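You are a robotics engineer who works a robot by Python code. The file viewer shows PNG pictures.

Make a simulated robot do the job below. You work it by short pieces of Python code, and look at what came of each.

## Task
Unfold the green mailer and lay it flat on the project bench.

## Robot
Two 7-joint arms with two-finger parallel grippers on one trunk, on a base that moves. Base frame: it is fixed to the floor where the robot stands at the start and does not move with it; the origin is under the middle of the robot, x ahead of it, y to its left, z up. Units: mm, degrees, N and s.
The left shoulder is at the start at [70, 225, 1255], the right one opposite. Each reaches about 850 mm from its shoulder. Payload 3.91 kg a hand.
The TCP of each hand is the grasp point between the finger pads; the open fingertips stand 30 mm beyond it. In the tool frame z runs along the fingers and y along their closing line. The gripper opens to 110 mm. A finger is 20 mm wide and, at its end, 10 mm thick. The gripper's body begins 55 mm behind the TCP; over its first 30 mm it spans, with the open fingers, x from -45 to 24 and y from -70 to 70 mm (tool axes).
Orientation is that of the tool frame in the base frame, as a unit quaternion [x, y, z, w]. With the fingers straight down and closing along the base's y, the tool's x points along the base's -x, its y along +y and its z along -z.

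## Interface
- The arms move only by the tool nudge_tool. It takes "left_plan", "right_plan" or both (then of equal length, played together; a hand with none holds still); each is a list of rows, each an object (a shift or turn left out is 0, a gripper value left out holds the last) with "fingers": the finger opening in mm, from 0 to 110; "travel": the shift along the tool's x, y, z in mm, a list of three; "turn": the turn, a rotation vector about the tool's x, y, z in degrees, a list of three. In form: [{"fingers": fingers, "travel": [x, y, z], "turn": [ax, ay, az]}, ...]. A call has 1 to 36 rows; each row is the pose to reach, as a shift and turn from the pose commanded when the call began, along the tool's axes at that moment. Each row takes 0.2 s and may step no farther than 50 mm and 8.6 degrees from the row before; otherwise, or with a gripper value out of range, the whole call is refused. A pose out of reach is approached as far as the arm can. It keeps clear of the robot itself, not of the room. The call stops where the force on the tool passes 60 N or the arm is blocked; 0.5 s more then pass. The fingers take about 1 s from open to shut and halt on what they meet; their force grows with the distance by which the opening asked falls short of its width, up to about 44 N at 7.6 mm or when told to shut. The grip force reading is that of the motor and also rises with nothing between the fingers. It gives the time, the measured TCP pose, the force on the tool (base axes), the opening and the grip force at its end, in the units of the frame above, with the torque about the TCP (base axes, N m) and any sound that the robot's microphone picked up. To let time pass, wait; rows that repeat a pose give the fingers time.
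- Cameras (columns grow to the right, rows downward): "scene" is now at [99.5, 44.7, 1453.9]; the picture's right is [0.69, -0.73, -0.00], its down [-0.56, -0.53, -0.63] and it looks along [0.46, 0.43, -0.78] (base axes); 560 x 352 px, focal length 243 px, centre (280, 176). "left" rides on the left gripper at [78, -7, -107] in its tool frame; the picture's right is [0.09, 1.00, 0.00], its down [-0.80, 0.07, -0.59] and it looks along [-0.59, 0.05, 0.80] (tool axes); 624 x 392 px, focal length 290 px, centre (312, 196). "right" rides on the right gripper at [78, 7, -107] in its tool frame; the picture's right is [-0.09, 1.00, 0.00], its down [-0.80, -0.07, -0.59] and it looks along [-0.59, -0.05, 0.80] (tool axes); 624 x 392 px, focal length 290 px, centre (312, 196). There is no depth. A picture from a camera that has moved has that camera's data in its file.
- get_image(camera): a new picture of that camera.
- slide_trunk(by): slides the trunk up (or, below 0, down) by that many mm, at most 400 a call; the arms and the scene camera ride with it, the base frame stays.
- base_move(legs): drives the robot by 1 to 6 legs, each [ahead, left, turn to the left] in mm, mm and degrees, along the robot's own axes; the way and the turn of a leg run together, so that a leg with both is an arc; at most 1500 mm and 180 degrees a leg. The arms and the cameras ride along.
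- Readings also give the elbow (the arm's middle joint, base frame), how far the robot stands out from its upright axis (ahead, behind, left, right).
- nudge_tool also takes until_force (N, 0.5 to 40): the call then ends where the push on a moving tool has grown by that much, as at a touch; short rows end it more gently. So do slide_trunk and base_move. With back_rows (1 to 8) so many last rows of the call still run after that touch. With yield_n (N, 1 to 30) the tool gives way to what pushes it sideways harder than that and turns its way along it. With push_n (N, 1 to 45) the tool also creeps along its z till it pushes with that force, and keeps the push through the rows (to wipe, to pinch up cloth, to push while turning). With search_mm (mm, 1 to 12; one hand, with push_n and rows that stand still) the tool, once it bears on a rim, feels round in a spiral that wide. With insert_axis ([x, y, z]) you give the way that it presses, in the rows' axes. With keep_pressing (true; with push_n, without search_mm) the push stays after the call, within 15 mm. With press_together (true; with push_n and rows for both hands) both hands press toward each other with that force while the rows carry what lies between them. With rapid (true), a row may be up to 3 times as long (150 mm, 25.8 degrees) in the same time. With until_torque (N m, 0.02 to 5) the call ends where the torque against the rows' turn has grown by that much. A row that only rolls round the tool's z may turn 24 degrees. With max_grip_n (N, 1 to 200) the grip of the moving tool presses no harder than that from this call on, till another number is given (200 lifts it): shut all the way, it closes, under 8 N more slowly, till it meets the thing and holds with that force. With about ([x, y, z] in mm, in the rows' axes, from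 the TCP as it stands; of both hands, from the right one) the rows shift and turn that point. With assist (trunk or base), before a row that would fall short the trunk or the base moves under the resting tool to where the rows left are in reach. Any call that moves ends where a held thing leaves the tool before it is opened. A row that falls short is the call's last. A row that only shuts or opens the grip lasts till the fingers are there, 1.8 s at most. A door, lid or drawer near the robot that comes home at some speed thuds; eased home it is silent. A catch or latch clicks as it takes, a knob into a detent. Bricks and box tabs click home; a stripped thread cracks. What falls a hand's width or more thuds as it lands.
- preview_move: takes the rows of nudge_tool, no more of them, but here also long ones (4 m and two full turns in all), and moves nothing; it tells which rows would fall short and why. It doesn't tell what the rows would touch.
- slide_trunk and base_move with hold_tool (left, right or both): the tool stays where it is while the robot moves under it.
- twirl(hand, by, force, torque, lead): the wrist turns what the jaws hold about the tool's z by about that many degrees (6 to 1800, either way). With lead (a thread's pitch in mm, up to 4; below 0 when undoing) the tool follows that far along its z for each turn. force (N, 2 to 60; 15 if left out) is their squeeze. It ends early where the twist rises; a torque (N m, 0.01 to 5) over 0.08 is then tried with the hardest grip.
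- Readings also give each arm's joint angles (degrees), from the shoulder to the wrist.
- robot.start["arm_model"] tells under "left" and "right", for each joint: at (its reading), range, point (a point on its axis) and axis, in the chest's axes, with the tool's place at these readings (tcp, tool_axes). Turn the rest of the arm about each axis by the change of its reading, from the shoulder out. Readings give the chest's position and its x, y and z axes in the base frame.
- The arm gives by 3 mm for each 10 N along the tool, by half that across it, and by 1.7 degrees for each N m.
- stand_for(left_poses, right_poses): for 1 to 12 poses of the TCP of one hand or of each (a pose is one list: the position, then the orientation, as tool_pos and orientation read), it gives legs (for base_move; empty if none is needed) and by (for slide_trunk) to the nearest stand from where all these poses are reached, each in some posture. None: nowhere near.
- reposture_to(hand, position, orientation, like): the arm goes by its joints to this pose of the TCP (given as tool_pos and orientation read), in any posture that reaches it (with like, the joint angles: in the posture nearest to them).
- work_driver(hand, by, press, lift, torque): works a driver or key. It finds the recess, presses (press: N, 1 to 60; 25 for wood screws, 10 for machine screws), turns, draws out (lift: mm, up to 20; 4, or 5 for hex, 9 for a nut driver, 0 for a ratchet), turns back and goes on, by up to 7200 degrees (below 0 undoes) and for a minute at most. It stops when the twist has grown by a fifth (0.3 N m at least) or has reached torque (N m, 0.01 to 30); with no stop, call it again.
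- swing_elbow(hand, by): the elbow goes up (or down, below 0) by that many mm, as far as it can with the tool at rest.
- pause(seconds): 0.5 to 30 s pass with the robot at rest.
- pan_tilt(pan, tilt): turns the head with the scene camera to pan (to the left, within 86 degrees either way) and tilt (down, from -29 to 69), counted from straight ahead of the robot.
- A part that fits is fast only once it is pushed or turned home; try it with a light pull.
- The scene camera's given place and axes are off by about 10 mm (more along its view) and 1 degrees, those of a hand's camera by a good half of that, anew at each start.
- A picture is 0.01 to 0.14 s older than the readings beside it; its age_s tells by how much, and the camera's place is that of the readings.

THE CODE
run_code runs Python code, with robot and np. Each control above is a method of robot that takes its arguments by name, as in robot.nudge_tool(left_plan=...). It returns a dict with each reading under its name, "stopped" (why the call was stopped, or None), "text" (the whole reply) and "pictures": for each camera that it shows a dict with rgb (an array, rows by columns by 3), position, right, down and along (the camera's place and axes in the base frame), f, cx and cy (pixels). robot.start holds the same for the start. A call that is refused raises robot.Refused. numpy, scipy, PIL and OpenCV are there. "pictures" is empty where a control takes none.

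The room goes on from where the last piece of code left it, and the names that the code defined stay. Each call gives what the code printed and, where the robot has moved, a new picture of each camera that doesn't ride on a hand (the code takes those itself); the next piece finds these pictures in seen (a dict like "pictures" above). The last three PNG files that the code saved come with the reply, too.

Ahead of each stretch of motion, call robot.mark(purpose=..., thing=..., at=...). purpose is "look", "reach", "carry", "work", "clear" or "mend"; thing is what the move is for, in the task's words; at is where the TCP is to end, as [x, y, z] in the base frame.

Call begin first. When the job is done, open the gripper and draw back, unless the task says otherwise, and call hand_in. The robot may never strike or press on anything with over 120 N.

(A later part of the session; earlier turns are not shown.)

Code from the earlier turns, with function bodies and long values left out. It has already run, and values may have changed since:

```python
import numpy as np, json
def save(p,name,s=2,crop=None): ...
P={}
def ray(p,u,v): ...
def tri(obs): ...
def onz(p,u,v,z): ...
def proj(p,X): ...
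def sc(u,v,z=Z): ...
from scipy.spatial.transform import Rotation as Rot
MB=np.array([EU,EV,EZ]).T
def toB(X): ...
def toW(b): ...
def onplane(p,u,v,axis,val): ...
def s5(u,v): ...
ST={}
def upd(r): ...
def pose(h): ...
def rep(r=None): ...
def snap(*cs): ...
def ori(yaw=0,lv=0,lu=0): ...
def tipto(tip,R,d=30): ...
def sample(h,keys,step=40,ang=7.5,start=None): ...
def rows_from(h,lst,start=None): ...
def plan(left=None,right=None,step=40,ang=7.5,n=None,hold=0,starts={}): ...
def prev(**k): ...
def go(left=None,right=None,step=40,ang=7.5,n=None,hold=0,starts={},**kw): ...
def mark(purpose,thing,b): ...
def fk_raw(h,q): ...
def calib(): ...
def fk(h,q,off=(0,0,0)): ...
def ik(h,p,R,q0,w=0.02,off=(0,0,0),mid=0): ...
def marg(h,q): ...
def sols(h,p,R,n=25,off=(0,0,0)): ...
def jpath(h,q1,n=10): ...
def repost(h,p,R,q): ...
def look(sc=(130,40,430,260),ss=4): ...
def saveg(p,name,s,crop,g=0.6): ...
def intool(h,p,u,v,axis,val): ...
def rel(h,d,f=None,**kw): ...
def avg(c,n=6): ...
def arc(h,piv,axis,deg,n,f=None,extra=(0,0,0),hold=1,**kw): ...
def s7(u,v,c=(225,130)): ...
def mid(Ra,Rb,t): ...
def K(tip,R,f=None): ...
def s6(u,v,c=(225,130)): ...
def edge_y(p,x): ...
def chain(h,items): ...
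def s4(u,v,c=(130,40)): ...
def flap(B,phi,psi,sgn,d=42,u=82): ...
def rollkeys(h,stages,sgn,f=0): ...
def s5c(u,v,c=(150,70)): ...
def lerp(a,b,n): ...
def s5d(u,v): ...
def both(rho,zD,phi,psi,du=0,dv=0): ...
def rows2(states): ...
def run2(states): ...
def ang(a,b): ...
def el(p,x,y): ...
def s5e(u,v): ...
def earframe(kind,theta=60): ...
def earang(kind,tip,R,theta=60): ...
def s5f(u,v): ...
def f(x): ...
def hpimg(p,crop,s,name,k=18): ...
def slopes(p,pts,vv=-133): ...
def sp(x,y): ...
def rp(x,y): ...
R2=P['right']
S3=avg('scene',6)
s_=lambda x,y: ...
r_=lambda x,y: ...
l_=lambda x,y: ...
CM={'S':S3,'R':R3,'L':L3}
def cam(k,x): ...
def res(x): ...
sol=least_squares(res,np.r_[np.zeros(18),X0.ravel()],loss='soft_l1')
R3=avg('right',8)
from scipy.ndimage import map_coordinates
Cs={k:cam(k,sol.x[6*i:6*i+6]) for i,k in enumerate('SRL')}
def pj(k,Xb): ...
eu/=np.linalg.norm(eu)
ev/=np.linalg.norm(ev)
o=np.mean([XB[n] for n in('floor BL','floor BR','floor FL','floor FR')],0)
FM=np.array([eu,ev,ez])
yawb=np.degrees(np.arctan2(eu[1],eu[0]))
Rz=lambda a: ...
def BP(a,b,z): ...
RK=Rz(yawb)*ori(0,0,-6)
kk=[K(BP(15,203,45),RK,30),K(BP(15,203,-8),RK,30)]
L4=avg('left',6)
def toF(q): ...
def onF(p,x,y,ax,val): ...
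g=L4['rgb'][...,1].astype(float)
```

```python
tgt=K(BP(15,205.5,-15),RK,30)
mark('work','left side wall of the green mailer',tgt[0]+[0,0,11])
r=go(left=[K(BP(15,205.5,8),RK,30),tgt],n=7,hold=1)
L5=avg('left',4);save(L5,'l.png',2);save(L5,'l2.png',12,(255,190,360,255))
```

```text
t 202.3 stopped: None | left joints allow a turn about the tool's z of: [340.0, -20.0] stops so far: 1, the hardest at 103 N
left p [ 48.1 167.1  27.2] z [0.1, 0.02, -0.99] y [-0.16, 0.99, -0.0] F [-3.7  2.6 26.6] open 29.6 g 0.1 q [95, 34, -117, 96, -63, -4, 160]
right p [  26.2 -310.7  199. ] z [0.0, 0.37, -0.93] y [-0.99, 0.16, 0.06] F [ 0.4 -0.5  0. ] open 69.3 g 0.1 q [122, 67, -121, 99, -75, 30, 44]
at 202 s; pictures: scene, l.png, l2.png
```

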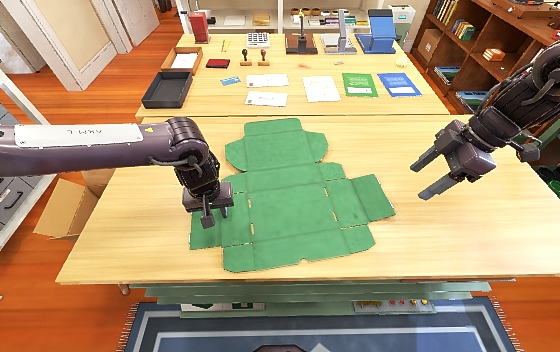

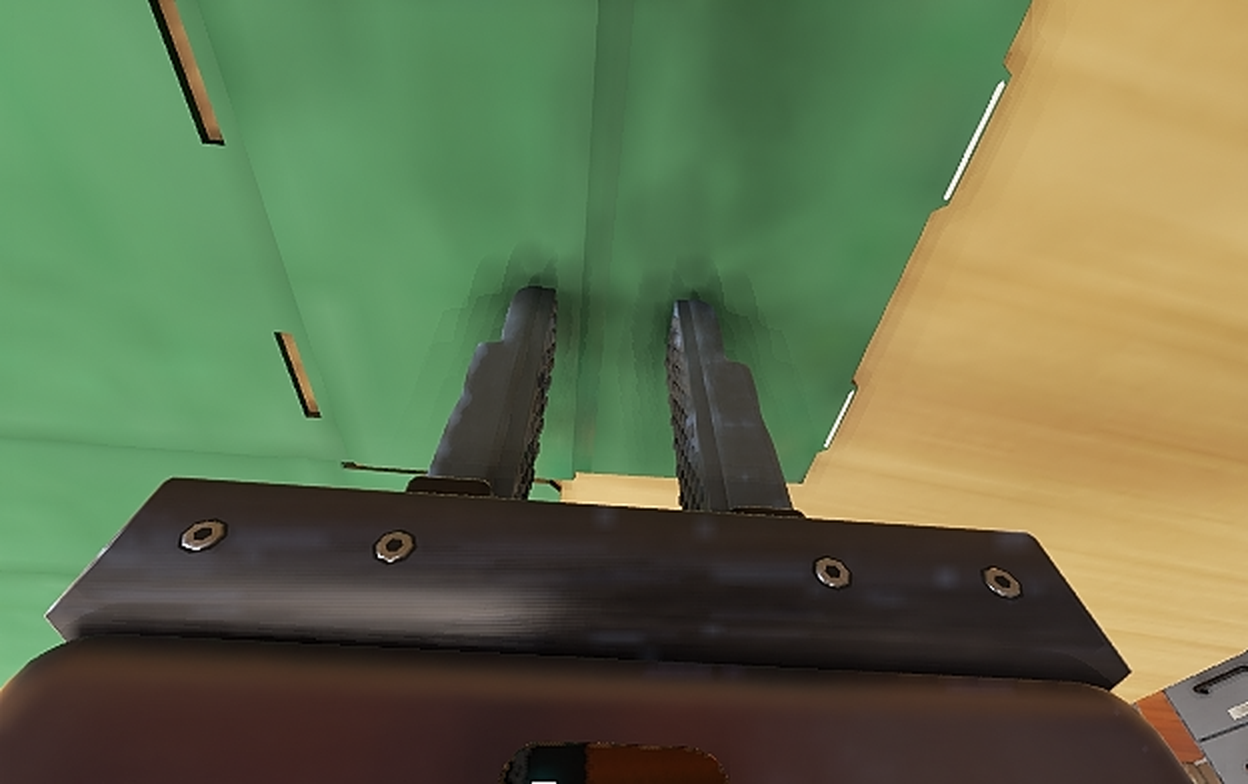

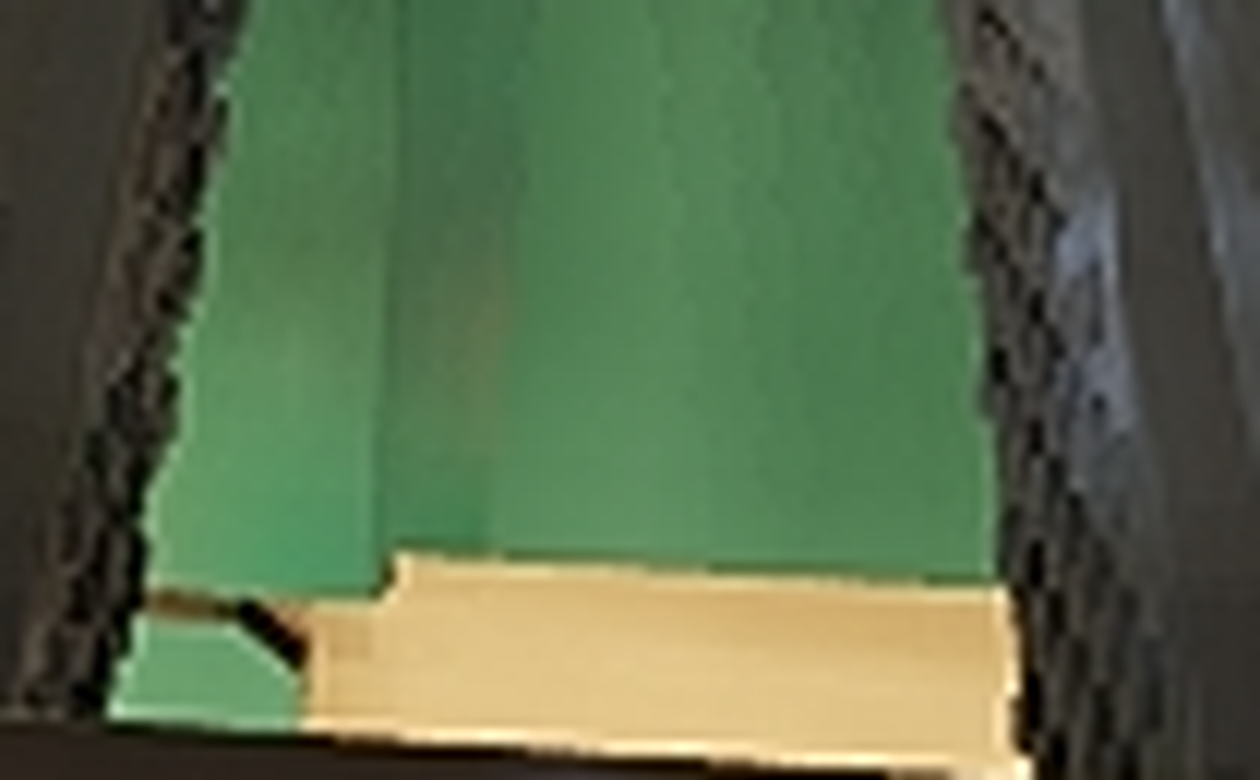

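```python
save(R2,'r.png',2);save(R3,'r2.png',2)
R5=avg('right',2);saveg(R5,'r3.png',4,(420,0,624,160),0.5)
for p_,pts in((R2,[(1012,0),(1248,258)]),(R3,[(1040,0),(1248,205)])):
    print('cam',toB(p_['position']).round(0))
    for x,y in pts:
        print([onplane(p_,x/2,y/2,0,uu).round(0).tolist() for uu in(-350,-400,-450,-500,-550)])
```

```text
cam [-134. -236.  174.]
[[-350.0, -46.0, -186.0], [-400.0, -2.0, -269.0], [-450.0, 42.0, -352.0], [-500.0, 86.0, -435.0], [-550.0, 130.0, -518.0]]
[[-350.0, -61.0, 29.0], [-400.0, -20.0, -4.0], [-450.0, 20.0, -38.0], [-500.0, 61.0, -71.0], [-550.0, 102.0, -105.0]]
cam [   7. -420.  271.]
[[-350.0, -68.0, -276.0], [-400.0, -18.0, -353.0], [-450.0, 31.0, -429.0], [-500.0, 80.0, -506.0], [-550.0, 130.0, -583.0]]
[[-350.0, -70.0, 6.0], [-400.0, -21.0, -31.0], [-450.0, 29.0, -69.0], [-500.0, 78.0, -106.0], [-550.0, 127.0, -143.0]]
at 202 s; pictures: r.png, r2.png, r3.png
```

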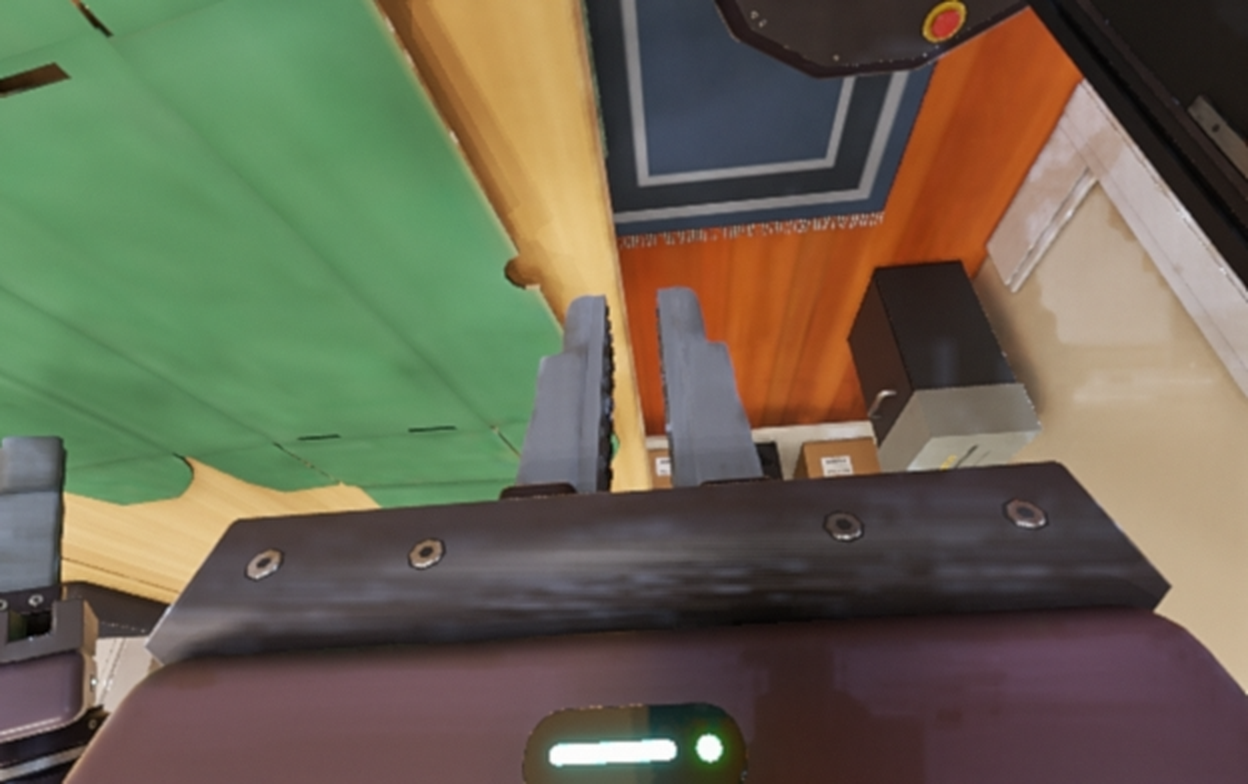

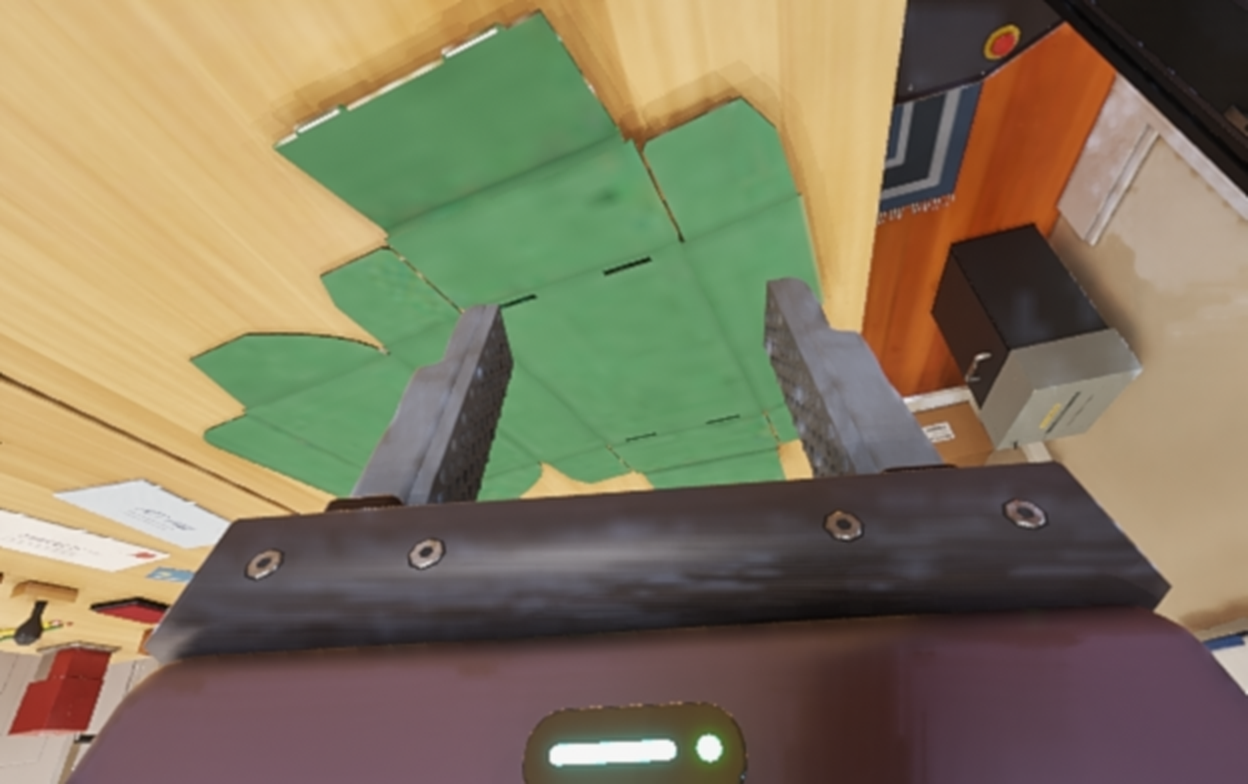

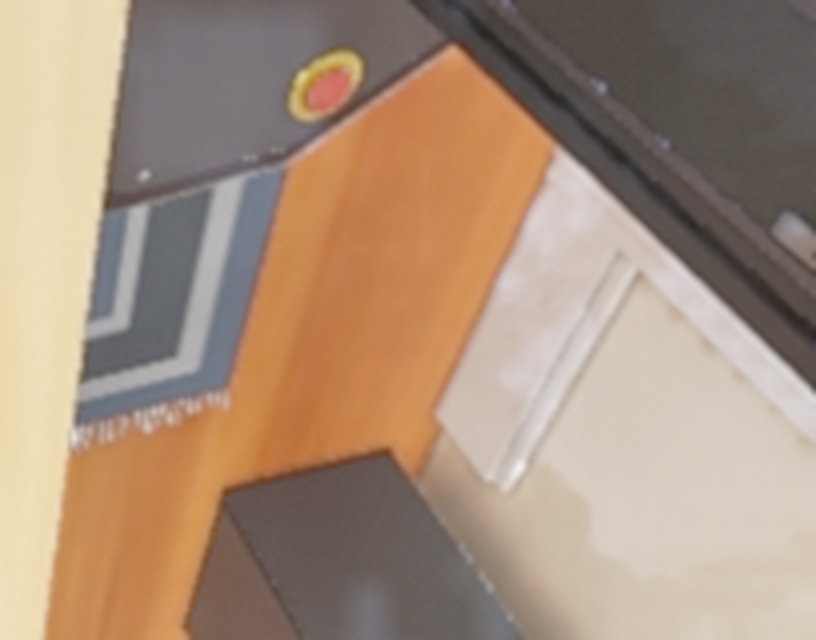

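```python
RL=lambda yaw,lean=16:Rz(yaw)*ori(-90,lean)
g0=BP(185,0,-2)
seqL=[(BP(15,205,30),RK),(BP(100,110,60),mid(RK,RL(9.5),.5)),(g0+[0,0,30],RL(9.5)),(g0,RL(9.5)),((5,0,-2),RL(.7)),((58,58,-2),RL(45)),((112,115,-2),RL(90.7)),((187,115,-2),RL(90.7))]
calib();chain('left',seqL)
prev(left=[K(t,R,90) for t,R in seqL],step=45,ang=8.5)
seqR=[((-120,-150,90),ori(90,-22)),((-190,-70,20),ori(90,-22)),((-190,-70,-25),ori(90,-22))]
chain('right',seqR);prev(right=[K(t,R,0) for t,R in seqR])
```

```text
left [ 51.5 169.   30. ] [  96   37 -112   98  -69   -3  160] 0.0 wrist [ 24.8 166.  323.6] elbow [-127.2  389.7  415.6]
left [150.7  89.3  60. ] [  98   21 -112   74  -61   11  110] 0.0 wrist [ 99.8 122.4 347.6] elbow [-93.5 317.6 425.9]
left [252.4  -5.3  28. ] [  85  -14 -147   15  -33   56   78] 9.4 wrist [168.3  48.6 281. ] elbow [-91.9 143.3 351.3]
left [252.4  -5.3  -2. ] [  81  -14 -147   13  -31   53   78] 13.5 wrist [163.4  52.4 252.9] elbow [-95.2 143.4 333.4]
left (5, 0, -2) [  95   22 -118   97  -48    5   76] 0.0 wrist [ -2.6  79.5 281.6] elbow [-92.6 318.7 409.3]
left (58, 58, -2) [  86   31 -106   96  -57  -11  108] 0.0 wrist [ 13.  121.6 281.4] elbow [-111.6  362.4  371.5]
left (112, 115, -2) [  82   29 -100   86  -67  -19  146] 0.0 wrist [ 51.6 128.4 283. ] elbow [-109.2  353.4  354.4]
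left (187, 115, -2) [ 81  20 -96  64 -66 -15 133] 0.0 wrist [118.6 128.1 282.7] elbow [-93.4 308.8 346.2]
left hand would fall short: row 11, 12 (row 11: joint 3 at its end (1 is at the shoulder); short by 4.0 mm and 1.0 degrees; another posture of the arm reaches the last pose; with assist the robot looks for a place from which the rows are in reach)
right (-120, -150, 90) [ 100   72 -108  137  -62    5   65] 0.0 wrist [-126.  -257.8  364.3] elbow [-262.3 -505.1  407.2]
right (-190, -70, 20) [  76   56 -104  140  -56  -20   74] 0.0 wrist [-165.3 -185.6  286.5] elbow [-196.5 -463.4  344.8]
right (-190, -70, -25) [ 62  56 -99 133 -52 -25  63] 0.0 wrist [-161.2 -191.5  236.2] elbow [-213.4 -463.8  304.6]
every row is in reach
at 202 s; pictures: scene
```

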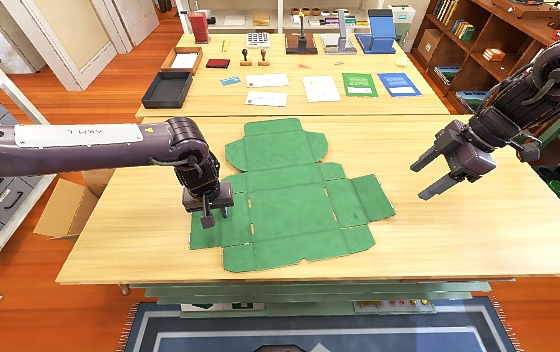

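```python
GA,GB=160,50
def gpos(yaw,cu,cv):   # gripper place for a blank whose floor centre is at cu,cv
    return np.r_[np.array([cu,cv])+(Rz(yaw).apply([GA,GB,0]))[:2],-2]
g0=BP(GA,GB,-2)
g1=gpos(.7,-99-81,-10);g2=gpos(90.7,112,-70);g3=gpos(90.7,187,-70);print(g0,g1,g2,g3)
seqL=[(BP(15,205,30),RK),(BP(90,130,60),mid(RK,RL(9.5,20),.5)),(g0+[0,0,30],RL(9.5,20)),(g0,RL(9.5,20)),(g1,RL(.7,20)),((g1+g2)/2,RL(45,20)),(g2,RL(90.7,20)),(g3,RL(90.7,20))]
chain('left',seqL)
prev(left=[K(t,R,70) for t,R in seqL],step=45,ang=8.5)
```

```text
[219.6  39.9  -2. ] [-20.6  42.   -2. ] [60.  89.4 -2. ] [135.   89.4  -2. ]
left [ 51.5 169.   30. ] [  96   37 -112   98  -69   -3  160] 0.0 wrist [ 24.8 166.  323.6] elbow [-127.2  389.7  415.6]
left [137.6 107.3  60. ] [  97   28 -111   81  -60    7  110] 0.0 wrist [ 84.2 152.  346.1] elbow [-106.2  350.9  422.3]
left [219.6  39.9  28. ] [  90    3 -124   37  -48   38   60] 0.1 wrist [167.7 105.7 298. ] elbow [-77.4 223.7 385.4]
left [219.6  39.9  -2. ] [  85    0 -123   31  -49   38   56] 0.1 wrist [169.8 103.9 269. ] elbow [-79.7 209.3 359.8]
left [-20.6  42.   -2. ] [  86   37 -109  106  -52   -1   67] 0.0 wrist [-20.9 143.2 275. ] elbow [-127.4  389.6  372.7]
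left [19.7 65.7 -2. ] [  79   40 -100  108  -56  -20  106] 0.0 wrist [-28.3 148.5 273.3] elbow [-140.   401.6  344.6]
left [60.  89.4 -2. ] [ 78  30 -98  99 -70 -30 156] 0.1 wrist [ -4.8 104.2 277.2] elbow [-115.3  360.2  339.3]
left [135.   89.4  -2. ] [ 78  25 -94  82 -67 -26 143] 0.0 wrist [ 61.1 108.2 277. ] elbow [-104.3  333.9  334.9]
every row is in reach
at 202 s; pictures: scene
```

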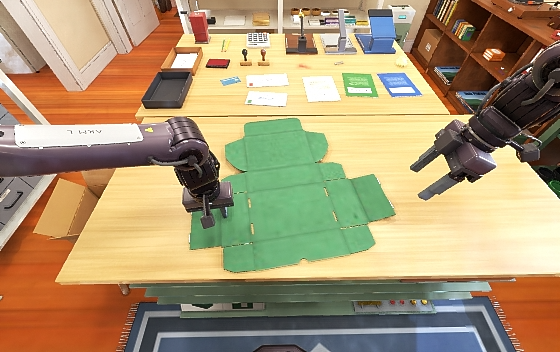

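```python
mark('reach','back wall of the green mailer',K(g0,RL(9.5,20))[0])
pl,Rl=pose('left')
r=go(left=[(pl+[0,0,18],Rl,30)],n=2)
r=go(left=[K(BP(30,195,45),mid(RK,RL(9.5,20),.08),35),K(BP(90,130,60),mid(RK,RL(9.5,20),.5),55),K(g0+[0,0,24],RL(9.5,20),70)],step=35,ang=8.3)
S6=avg('scene',4);R6=avg('right',3);L6=avg('left',2);save(S6,'s.png',6,(180,115,410,280));save(L6,'l.png',2);save(R6,'r.png',4,(80,0,440,260))
```

```text
t 203.8 stopped: None | left joints allow a turn about the tool's z of: [340.0, -10.0] stops so far: 1, the hardest at 103 N
left p [ 48.6 166.1  33.3] z [0.1, 0.02, -0.99] y [-0.17, 0.99, 0.0] F [ 0.3 -0.1  0.5] open 29.6 g 0.0 q [96, 35, -116, 98, -65, -4, 161]
right p [  26.9 -309.6  200.1] z [0.0, 0.37, -0.93] y [-0.98, 0.16, 0.06] F [-0.5 -0.8 -0.3] open 69.3 g 0.1 q [122, 67, -121, 99, -75, 30, 44]
t 208.0 stopped: None | left joints allow a turn about the tool's z of: [260.0, -140.0] stops so far: 1, the hardest at 103 N
left p [217.6  51.4  50.5] z [0.06, -0.34, -0.94] y [0.99, 0.16, 0.0] F [-0.2  0.1  0.6] open 69.7 g 0.0 q [93, 5, -128, 44, -42, 38, 66]
right p [  27.1 -309.8  199.8] z [0.0, 0.37, -0.93] y [-0.98, 0.16, 0.06] F [-0.7  0.5 -0.3] open 69.3 g 0.1 q [123, 67, -120, 99, -76, 30, 44]
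at 208 s; pictures: scene, s.png, l.png, r.png
```

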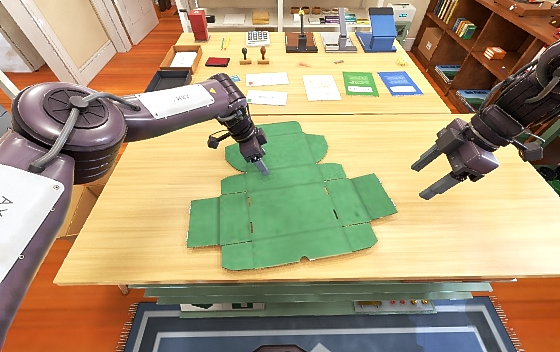

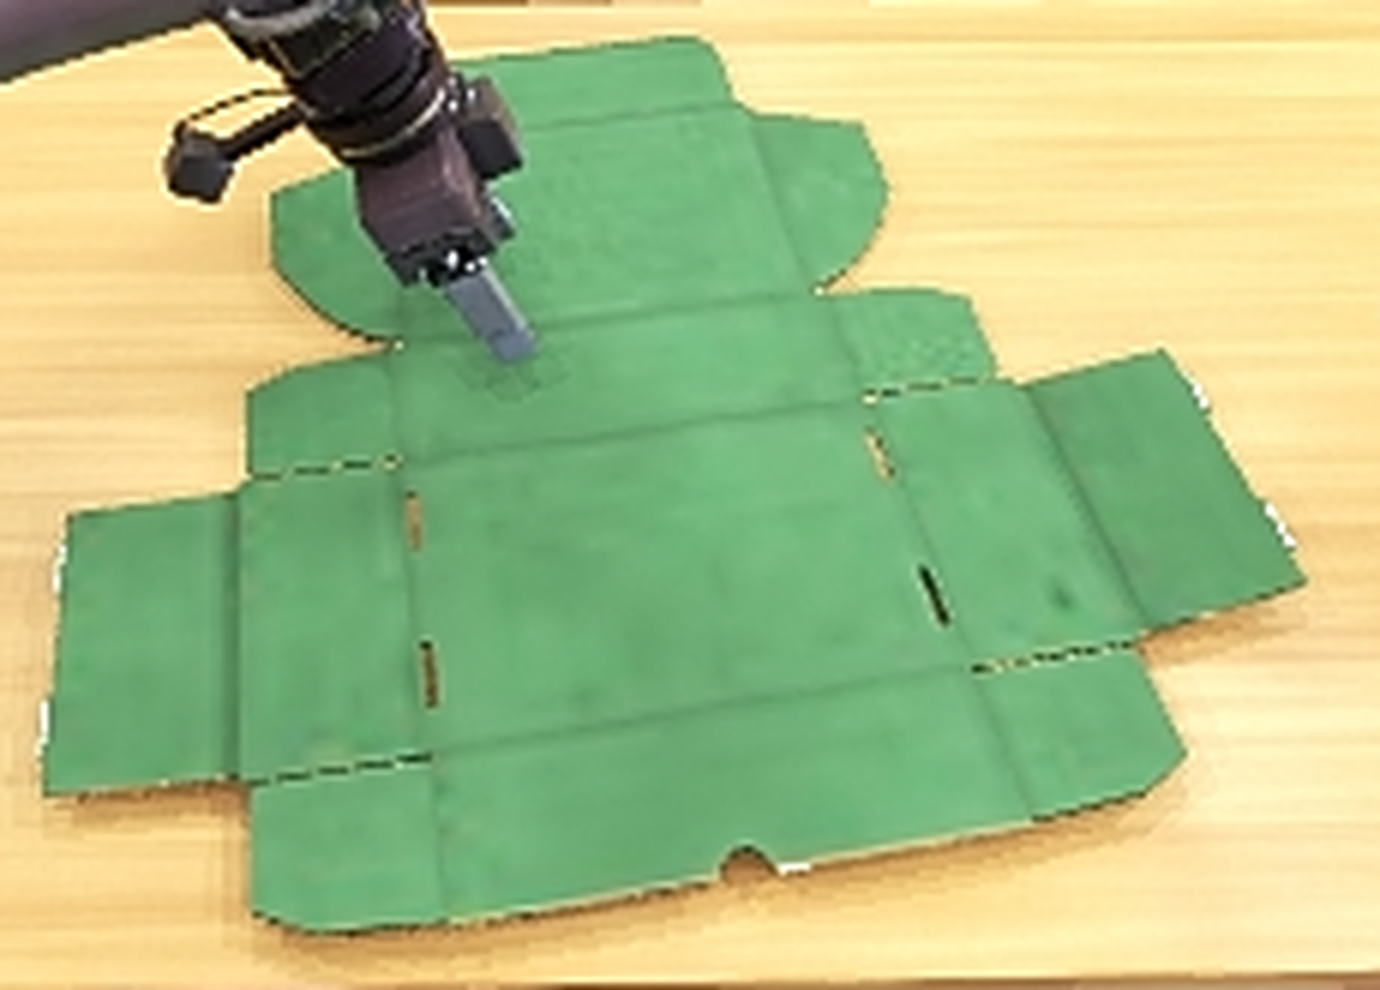

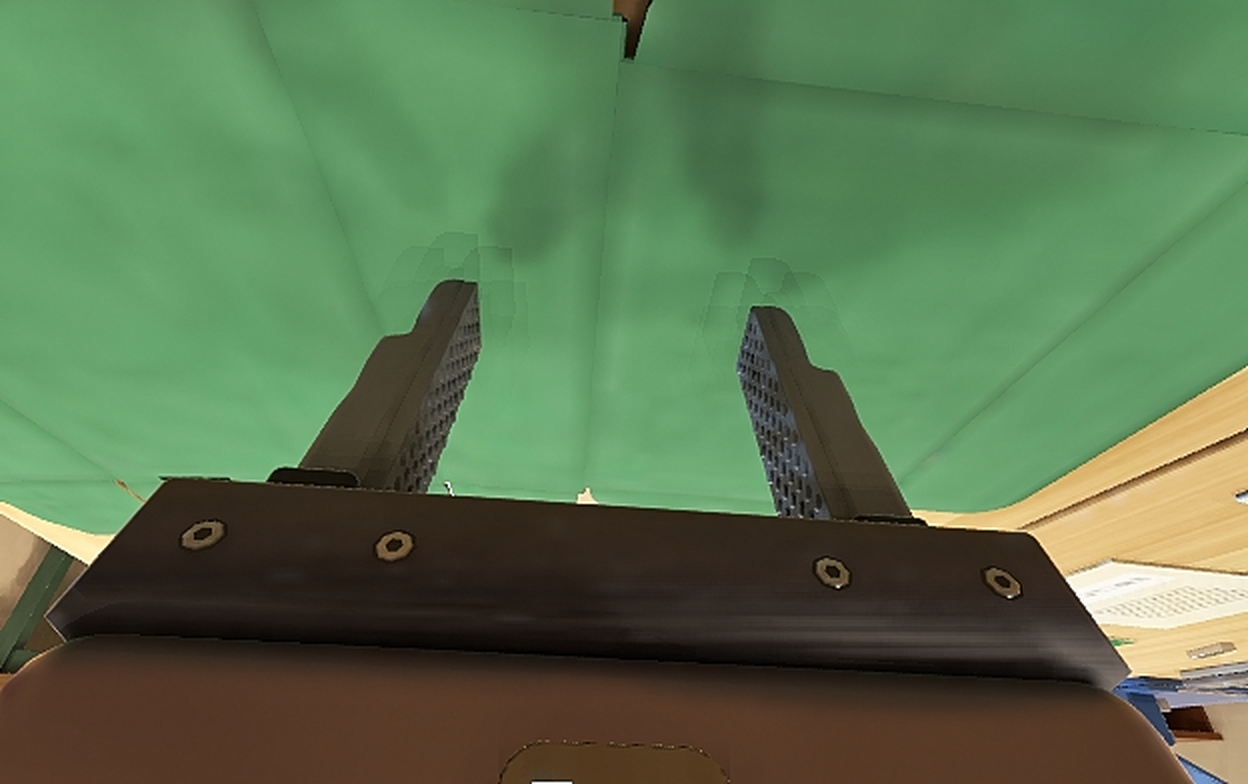

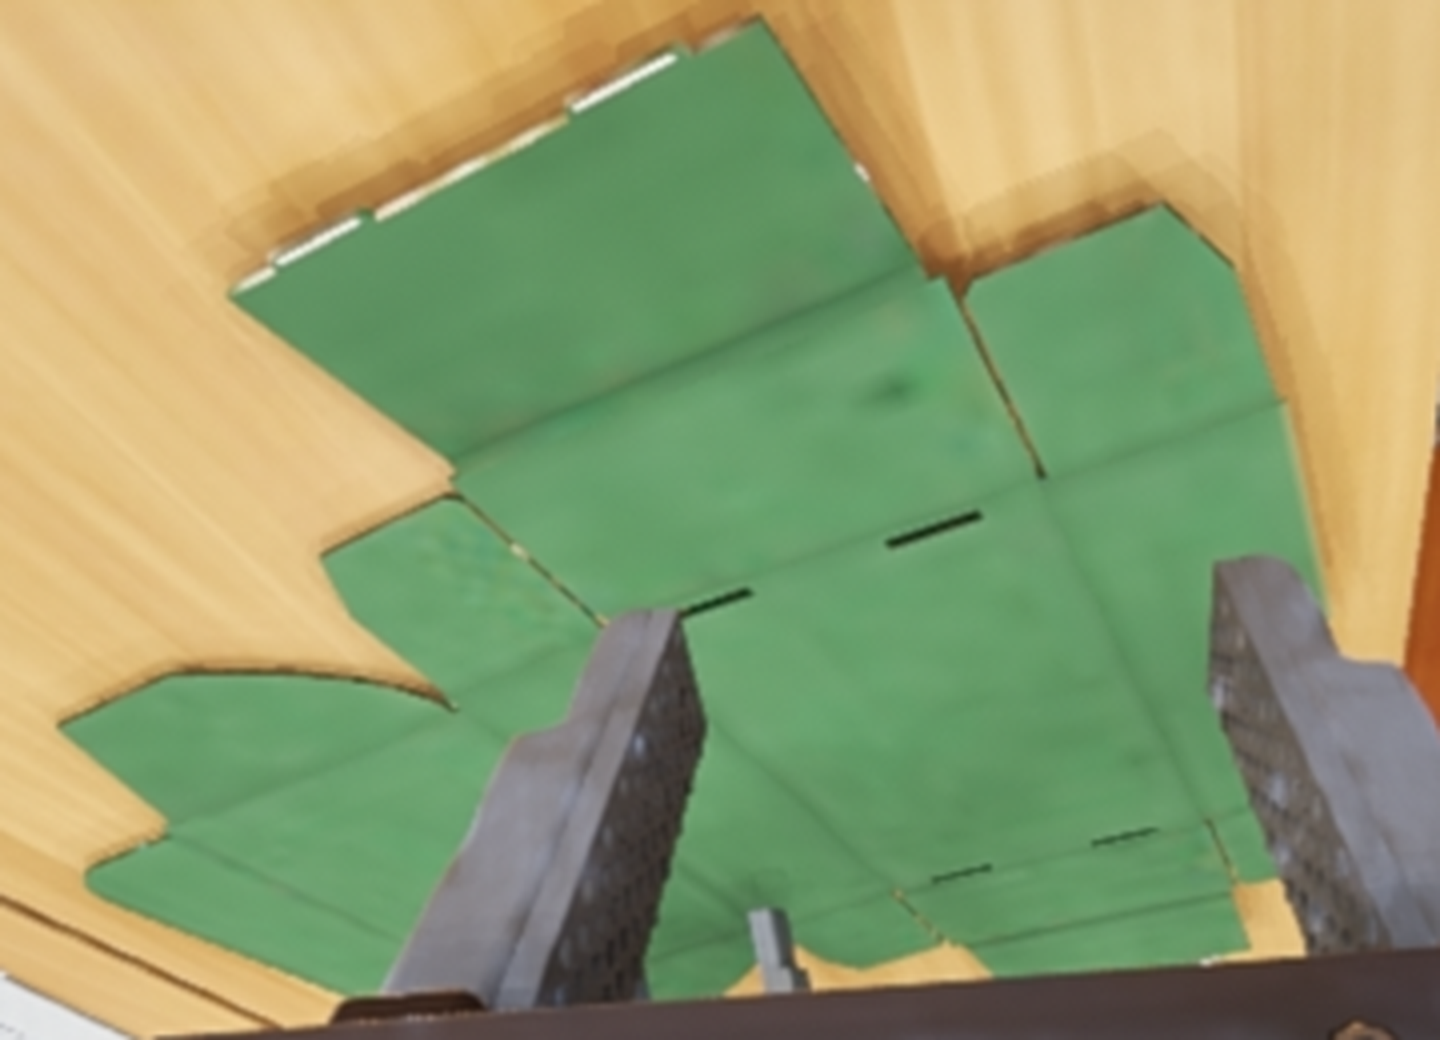

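```python
S6=avg('scene',8);R6=avg('right',6)
def prof(p,k,sg,vs,us=np.arange(-10,62,2)):
    CM[k]=p;Cs[k]=cam(k,sol.x[6*'SRL'.index(k):][:6]);out=[]
    for v in vs:
        q=pj(k,[o+eu*u+ev*v*sg for u in us]);out.append(map_coordinates(p['rgb'][...,1].astype(float),[q[:,1],q[:,0]],order=1).mean())
    return np.array(out).round().astype(int)
vs=np.arange(184,216,1.)
print('before S',prof(S3,'S',1,vs));print('now    S',prof(S6,'S',1,vs))
print('before R',prof(R3,'R',1,vs));print('now    R',prof(R6,'R',1,vs))
a=np.hstack([S3['rgb'][190:255,180:260],S6['rgb'][190:255,180:260]]);save({'rgb':a},'s.png',9)
a=np.vstack([R3['rgb'][205:250,300:410],R6['rgb'][205:250,300:410]]);save({'rgb':a},'r.png',11)
```

```text
before S [180 179 178 177 176 176 175 174 173 170 165 160 153 144 135 132 130 131
 143 155 163 166 169 172 175 178 179 180 180 180 180 180]
now    S [169 169 168 167 166 165 164 163 162 162 158 147 136 131 132 133 136 139
 143 150 156 160 162 164 167 169 171 171 170 169 169 169]
before R [155 155 155 155 154 154 154 153 152 151 149 148 146 143 141 139 137 135
 134 134 135 136 138 139 141 143 146 148 149 151 152 153]
now    R [148 148 148 147 147 146 145 144 143 141 139 137 135 133 131 130 129 129
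 130 131 133 135 137 139 141 143 144 146 147 147 148 148]
at 208 s; pictures: s.png, r.png
```

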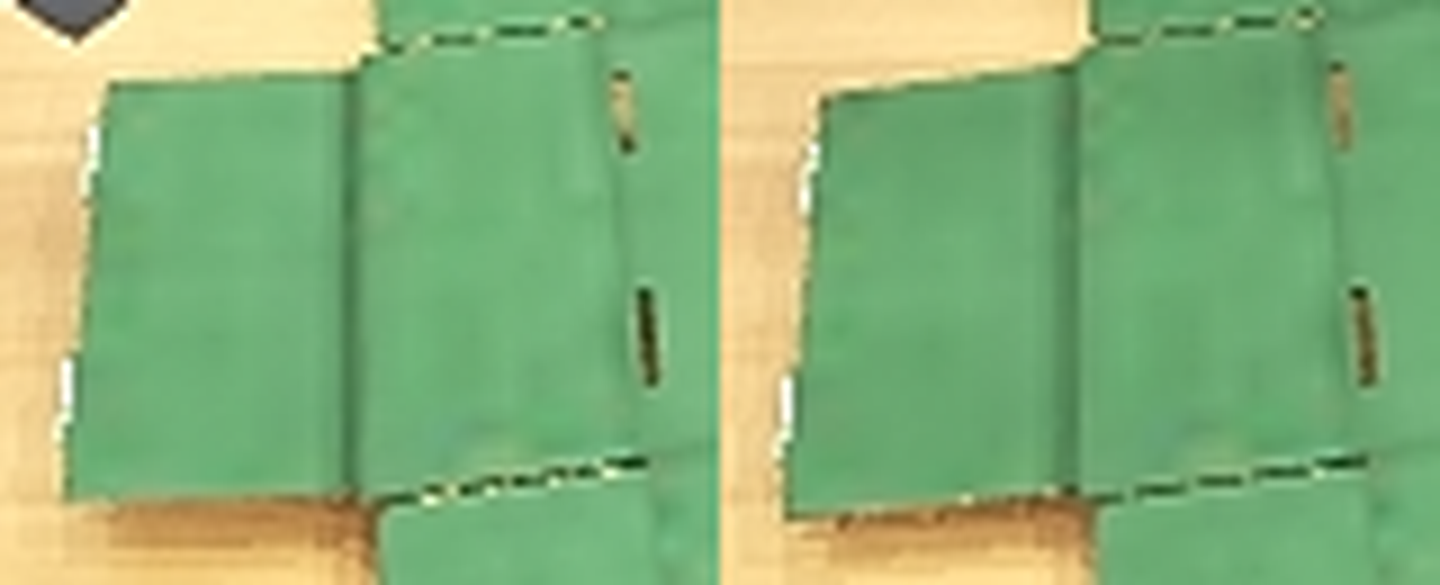

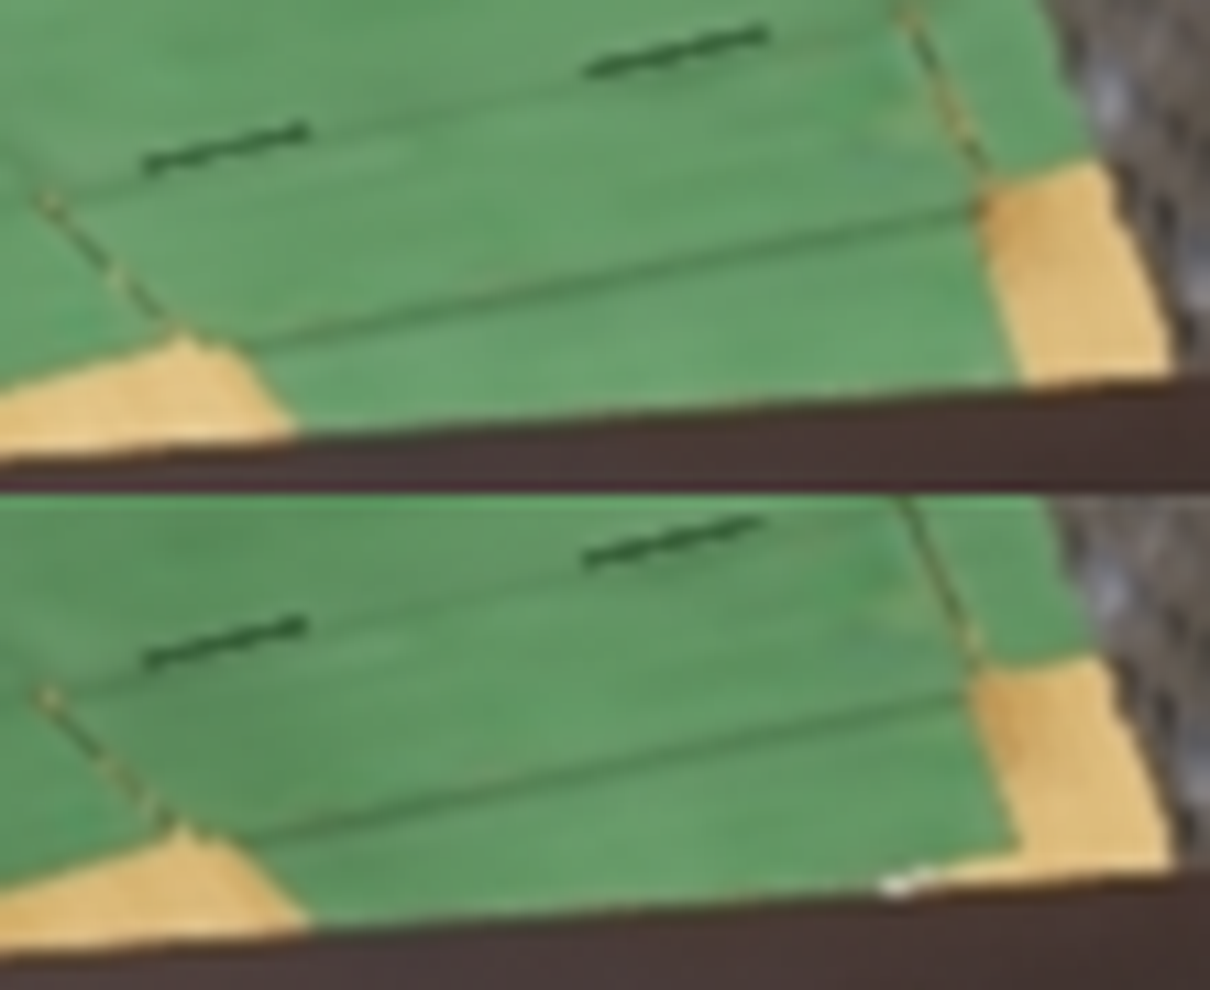

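```python
r=go(left=[K(g0+[0,0,-6],RL(9.5,20),70)],n=3)
F=MB.T@np.array(ST['left_force']);print(MB.T@np.array(ST['left_moment']))
snap('left');save(P['left'],'l.png',2)
```

```text
t 209.1 stopped: None | left joints allow a turn about the tool's z of: [250.0, -130.0] stops so far: 1, the hardest at 103 N
left p [218.5  50.4  27.8] z [0.06, -0.34, -0.94] y [0.99, 0.16, 0.0] F [-1.8  1.9 14.6] open 69.7 g 0.1 q [89, 3, -130, 39, -40, 40, 65]
right p [  25.9 -310.7  200.6] z [0.0, 0.37, -0.93] y [-0.98, 0.16, 0.06] F [ 0.7  0.5 -0.1] open 69.3 g 0.0 q [123, 67, -120, 99, -76, 30, 44]
[ 0.   0.2 -0. ]
at 209 s; pictures: scene, l.png
```

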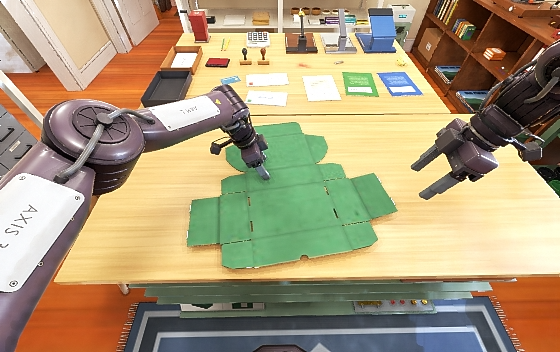

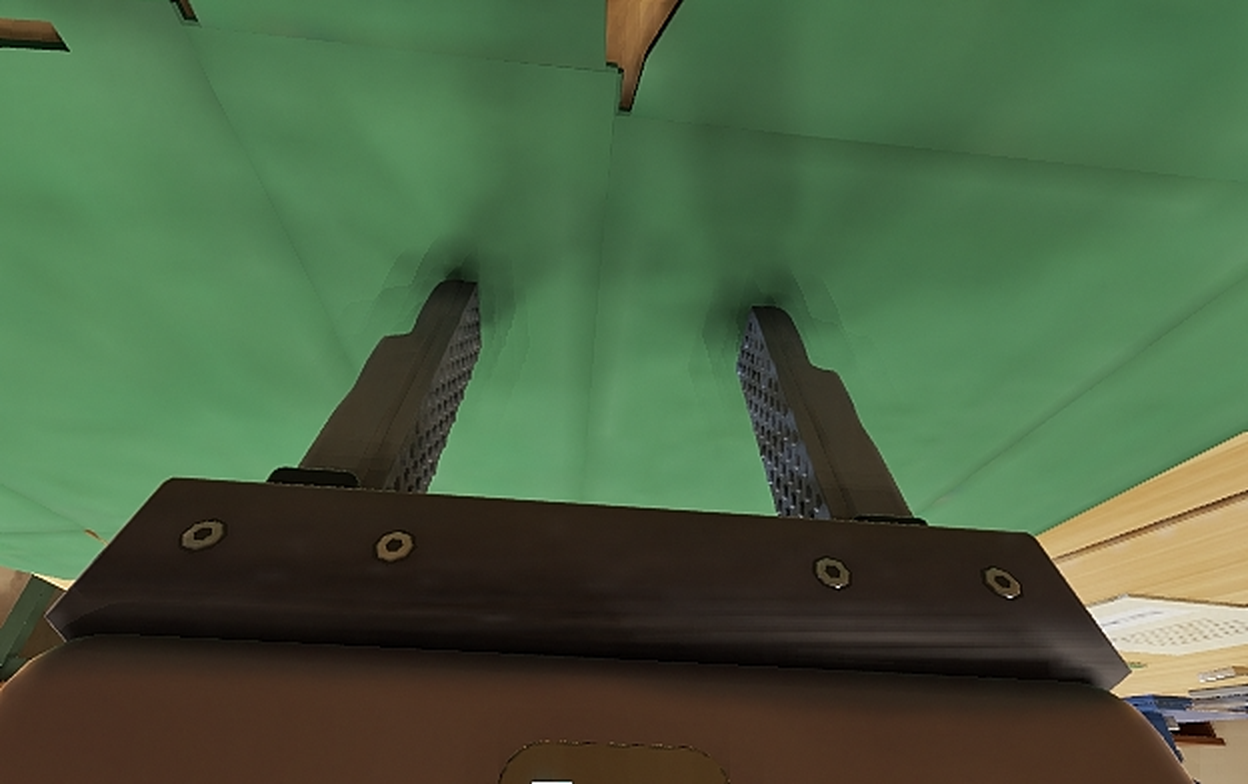

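```python
pl,Rl=pose('left')
tipL=pl+Rl.apply([0,0,30]);print(tipL)
t1=np.r_[g1[:2]+[14,0],tipL[2]]
R1_=Rz(.7-9.5)*Rl
mark('carry','green mailer',tipto(t1,R1_))
KR=[K((-60,-240,130),ori(85,-22),35),K((-180,-85,45),ori(90,-22),0)]
r=go(left=[K(t1,R1_,70)],right=KR,n=16)
print(MB.T@np.array(ST['left_moment']))
S7=avg('scene',3);R7=avg('right',2);L7=avg('left',2);save(S7,'s.png',3,(100,130,480,352));save(L7,'l.png',2);save(R7,'r.png',2)
```

```text
[220.2  40.1  -0.3]
t 213.3 stopped: None | left joints allow a turn about the tool's z of: [250.0, -110.0] right joints allow a turn about the tool's z of: [90.0, -250.0] stops so far: 1, the hardest at 103 N
left p [-3.5 51.1 26.6] z [0.01, -0.35, -0.94] y [1.0, 0.02, 0.0] F [ 4.3  0.8 13.1] open 69.0 g 0.1 q [98, 31, -124, 104, -40, 5, 72]
right p [-177.9  -96.4   72.4] z [0.0, 0.38, -0.93] y [-1.0, 0.0, -0.0] F [ 0.1  0.5 -0.1] open 0.0 g 34.0 q [99, 57, -123, 142, -48, -12, 76]
[0.  0.1 0.1]
at 213 s; pictures: scene, s.png, l.png, r.png
```

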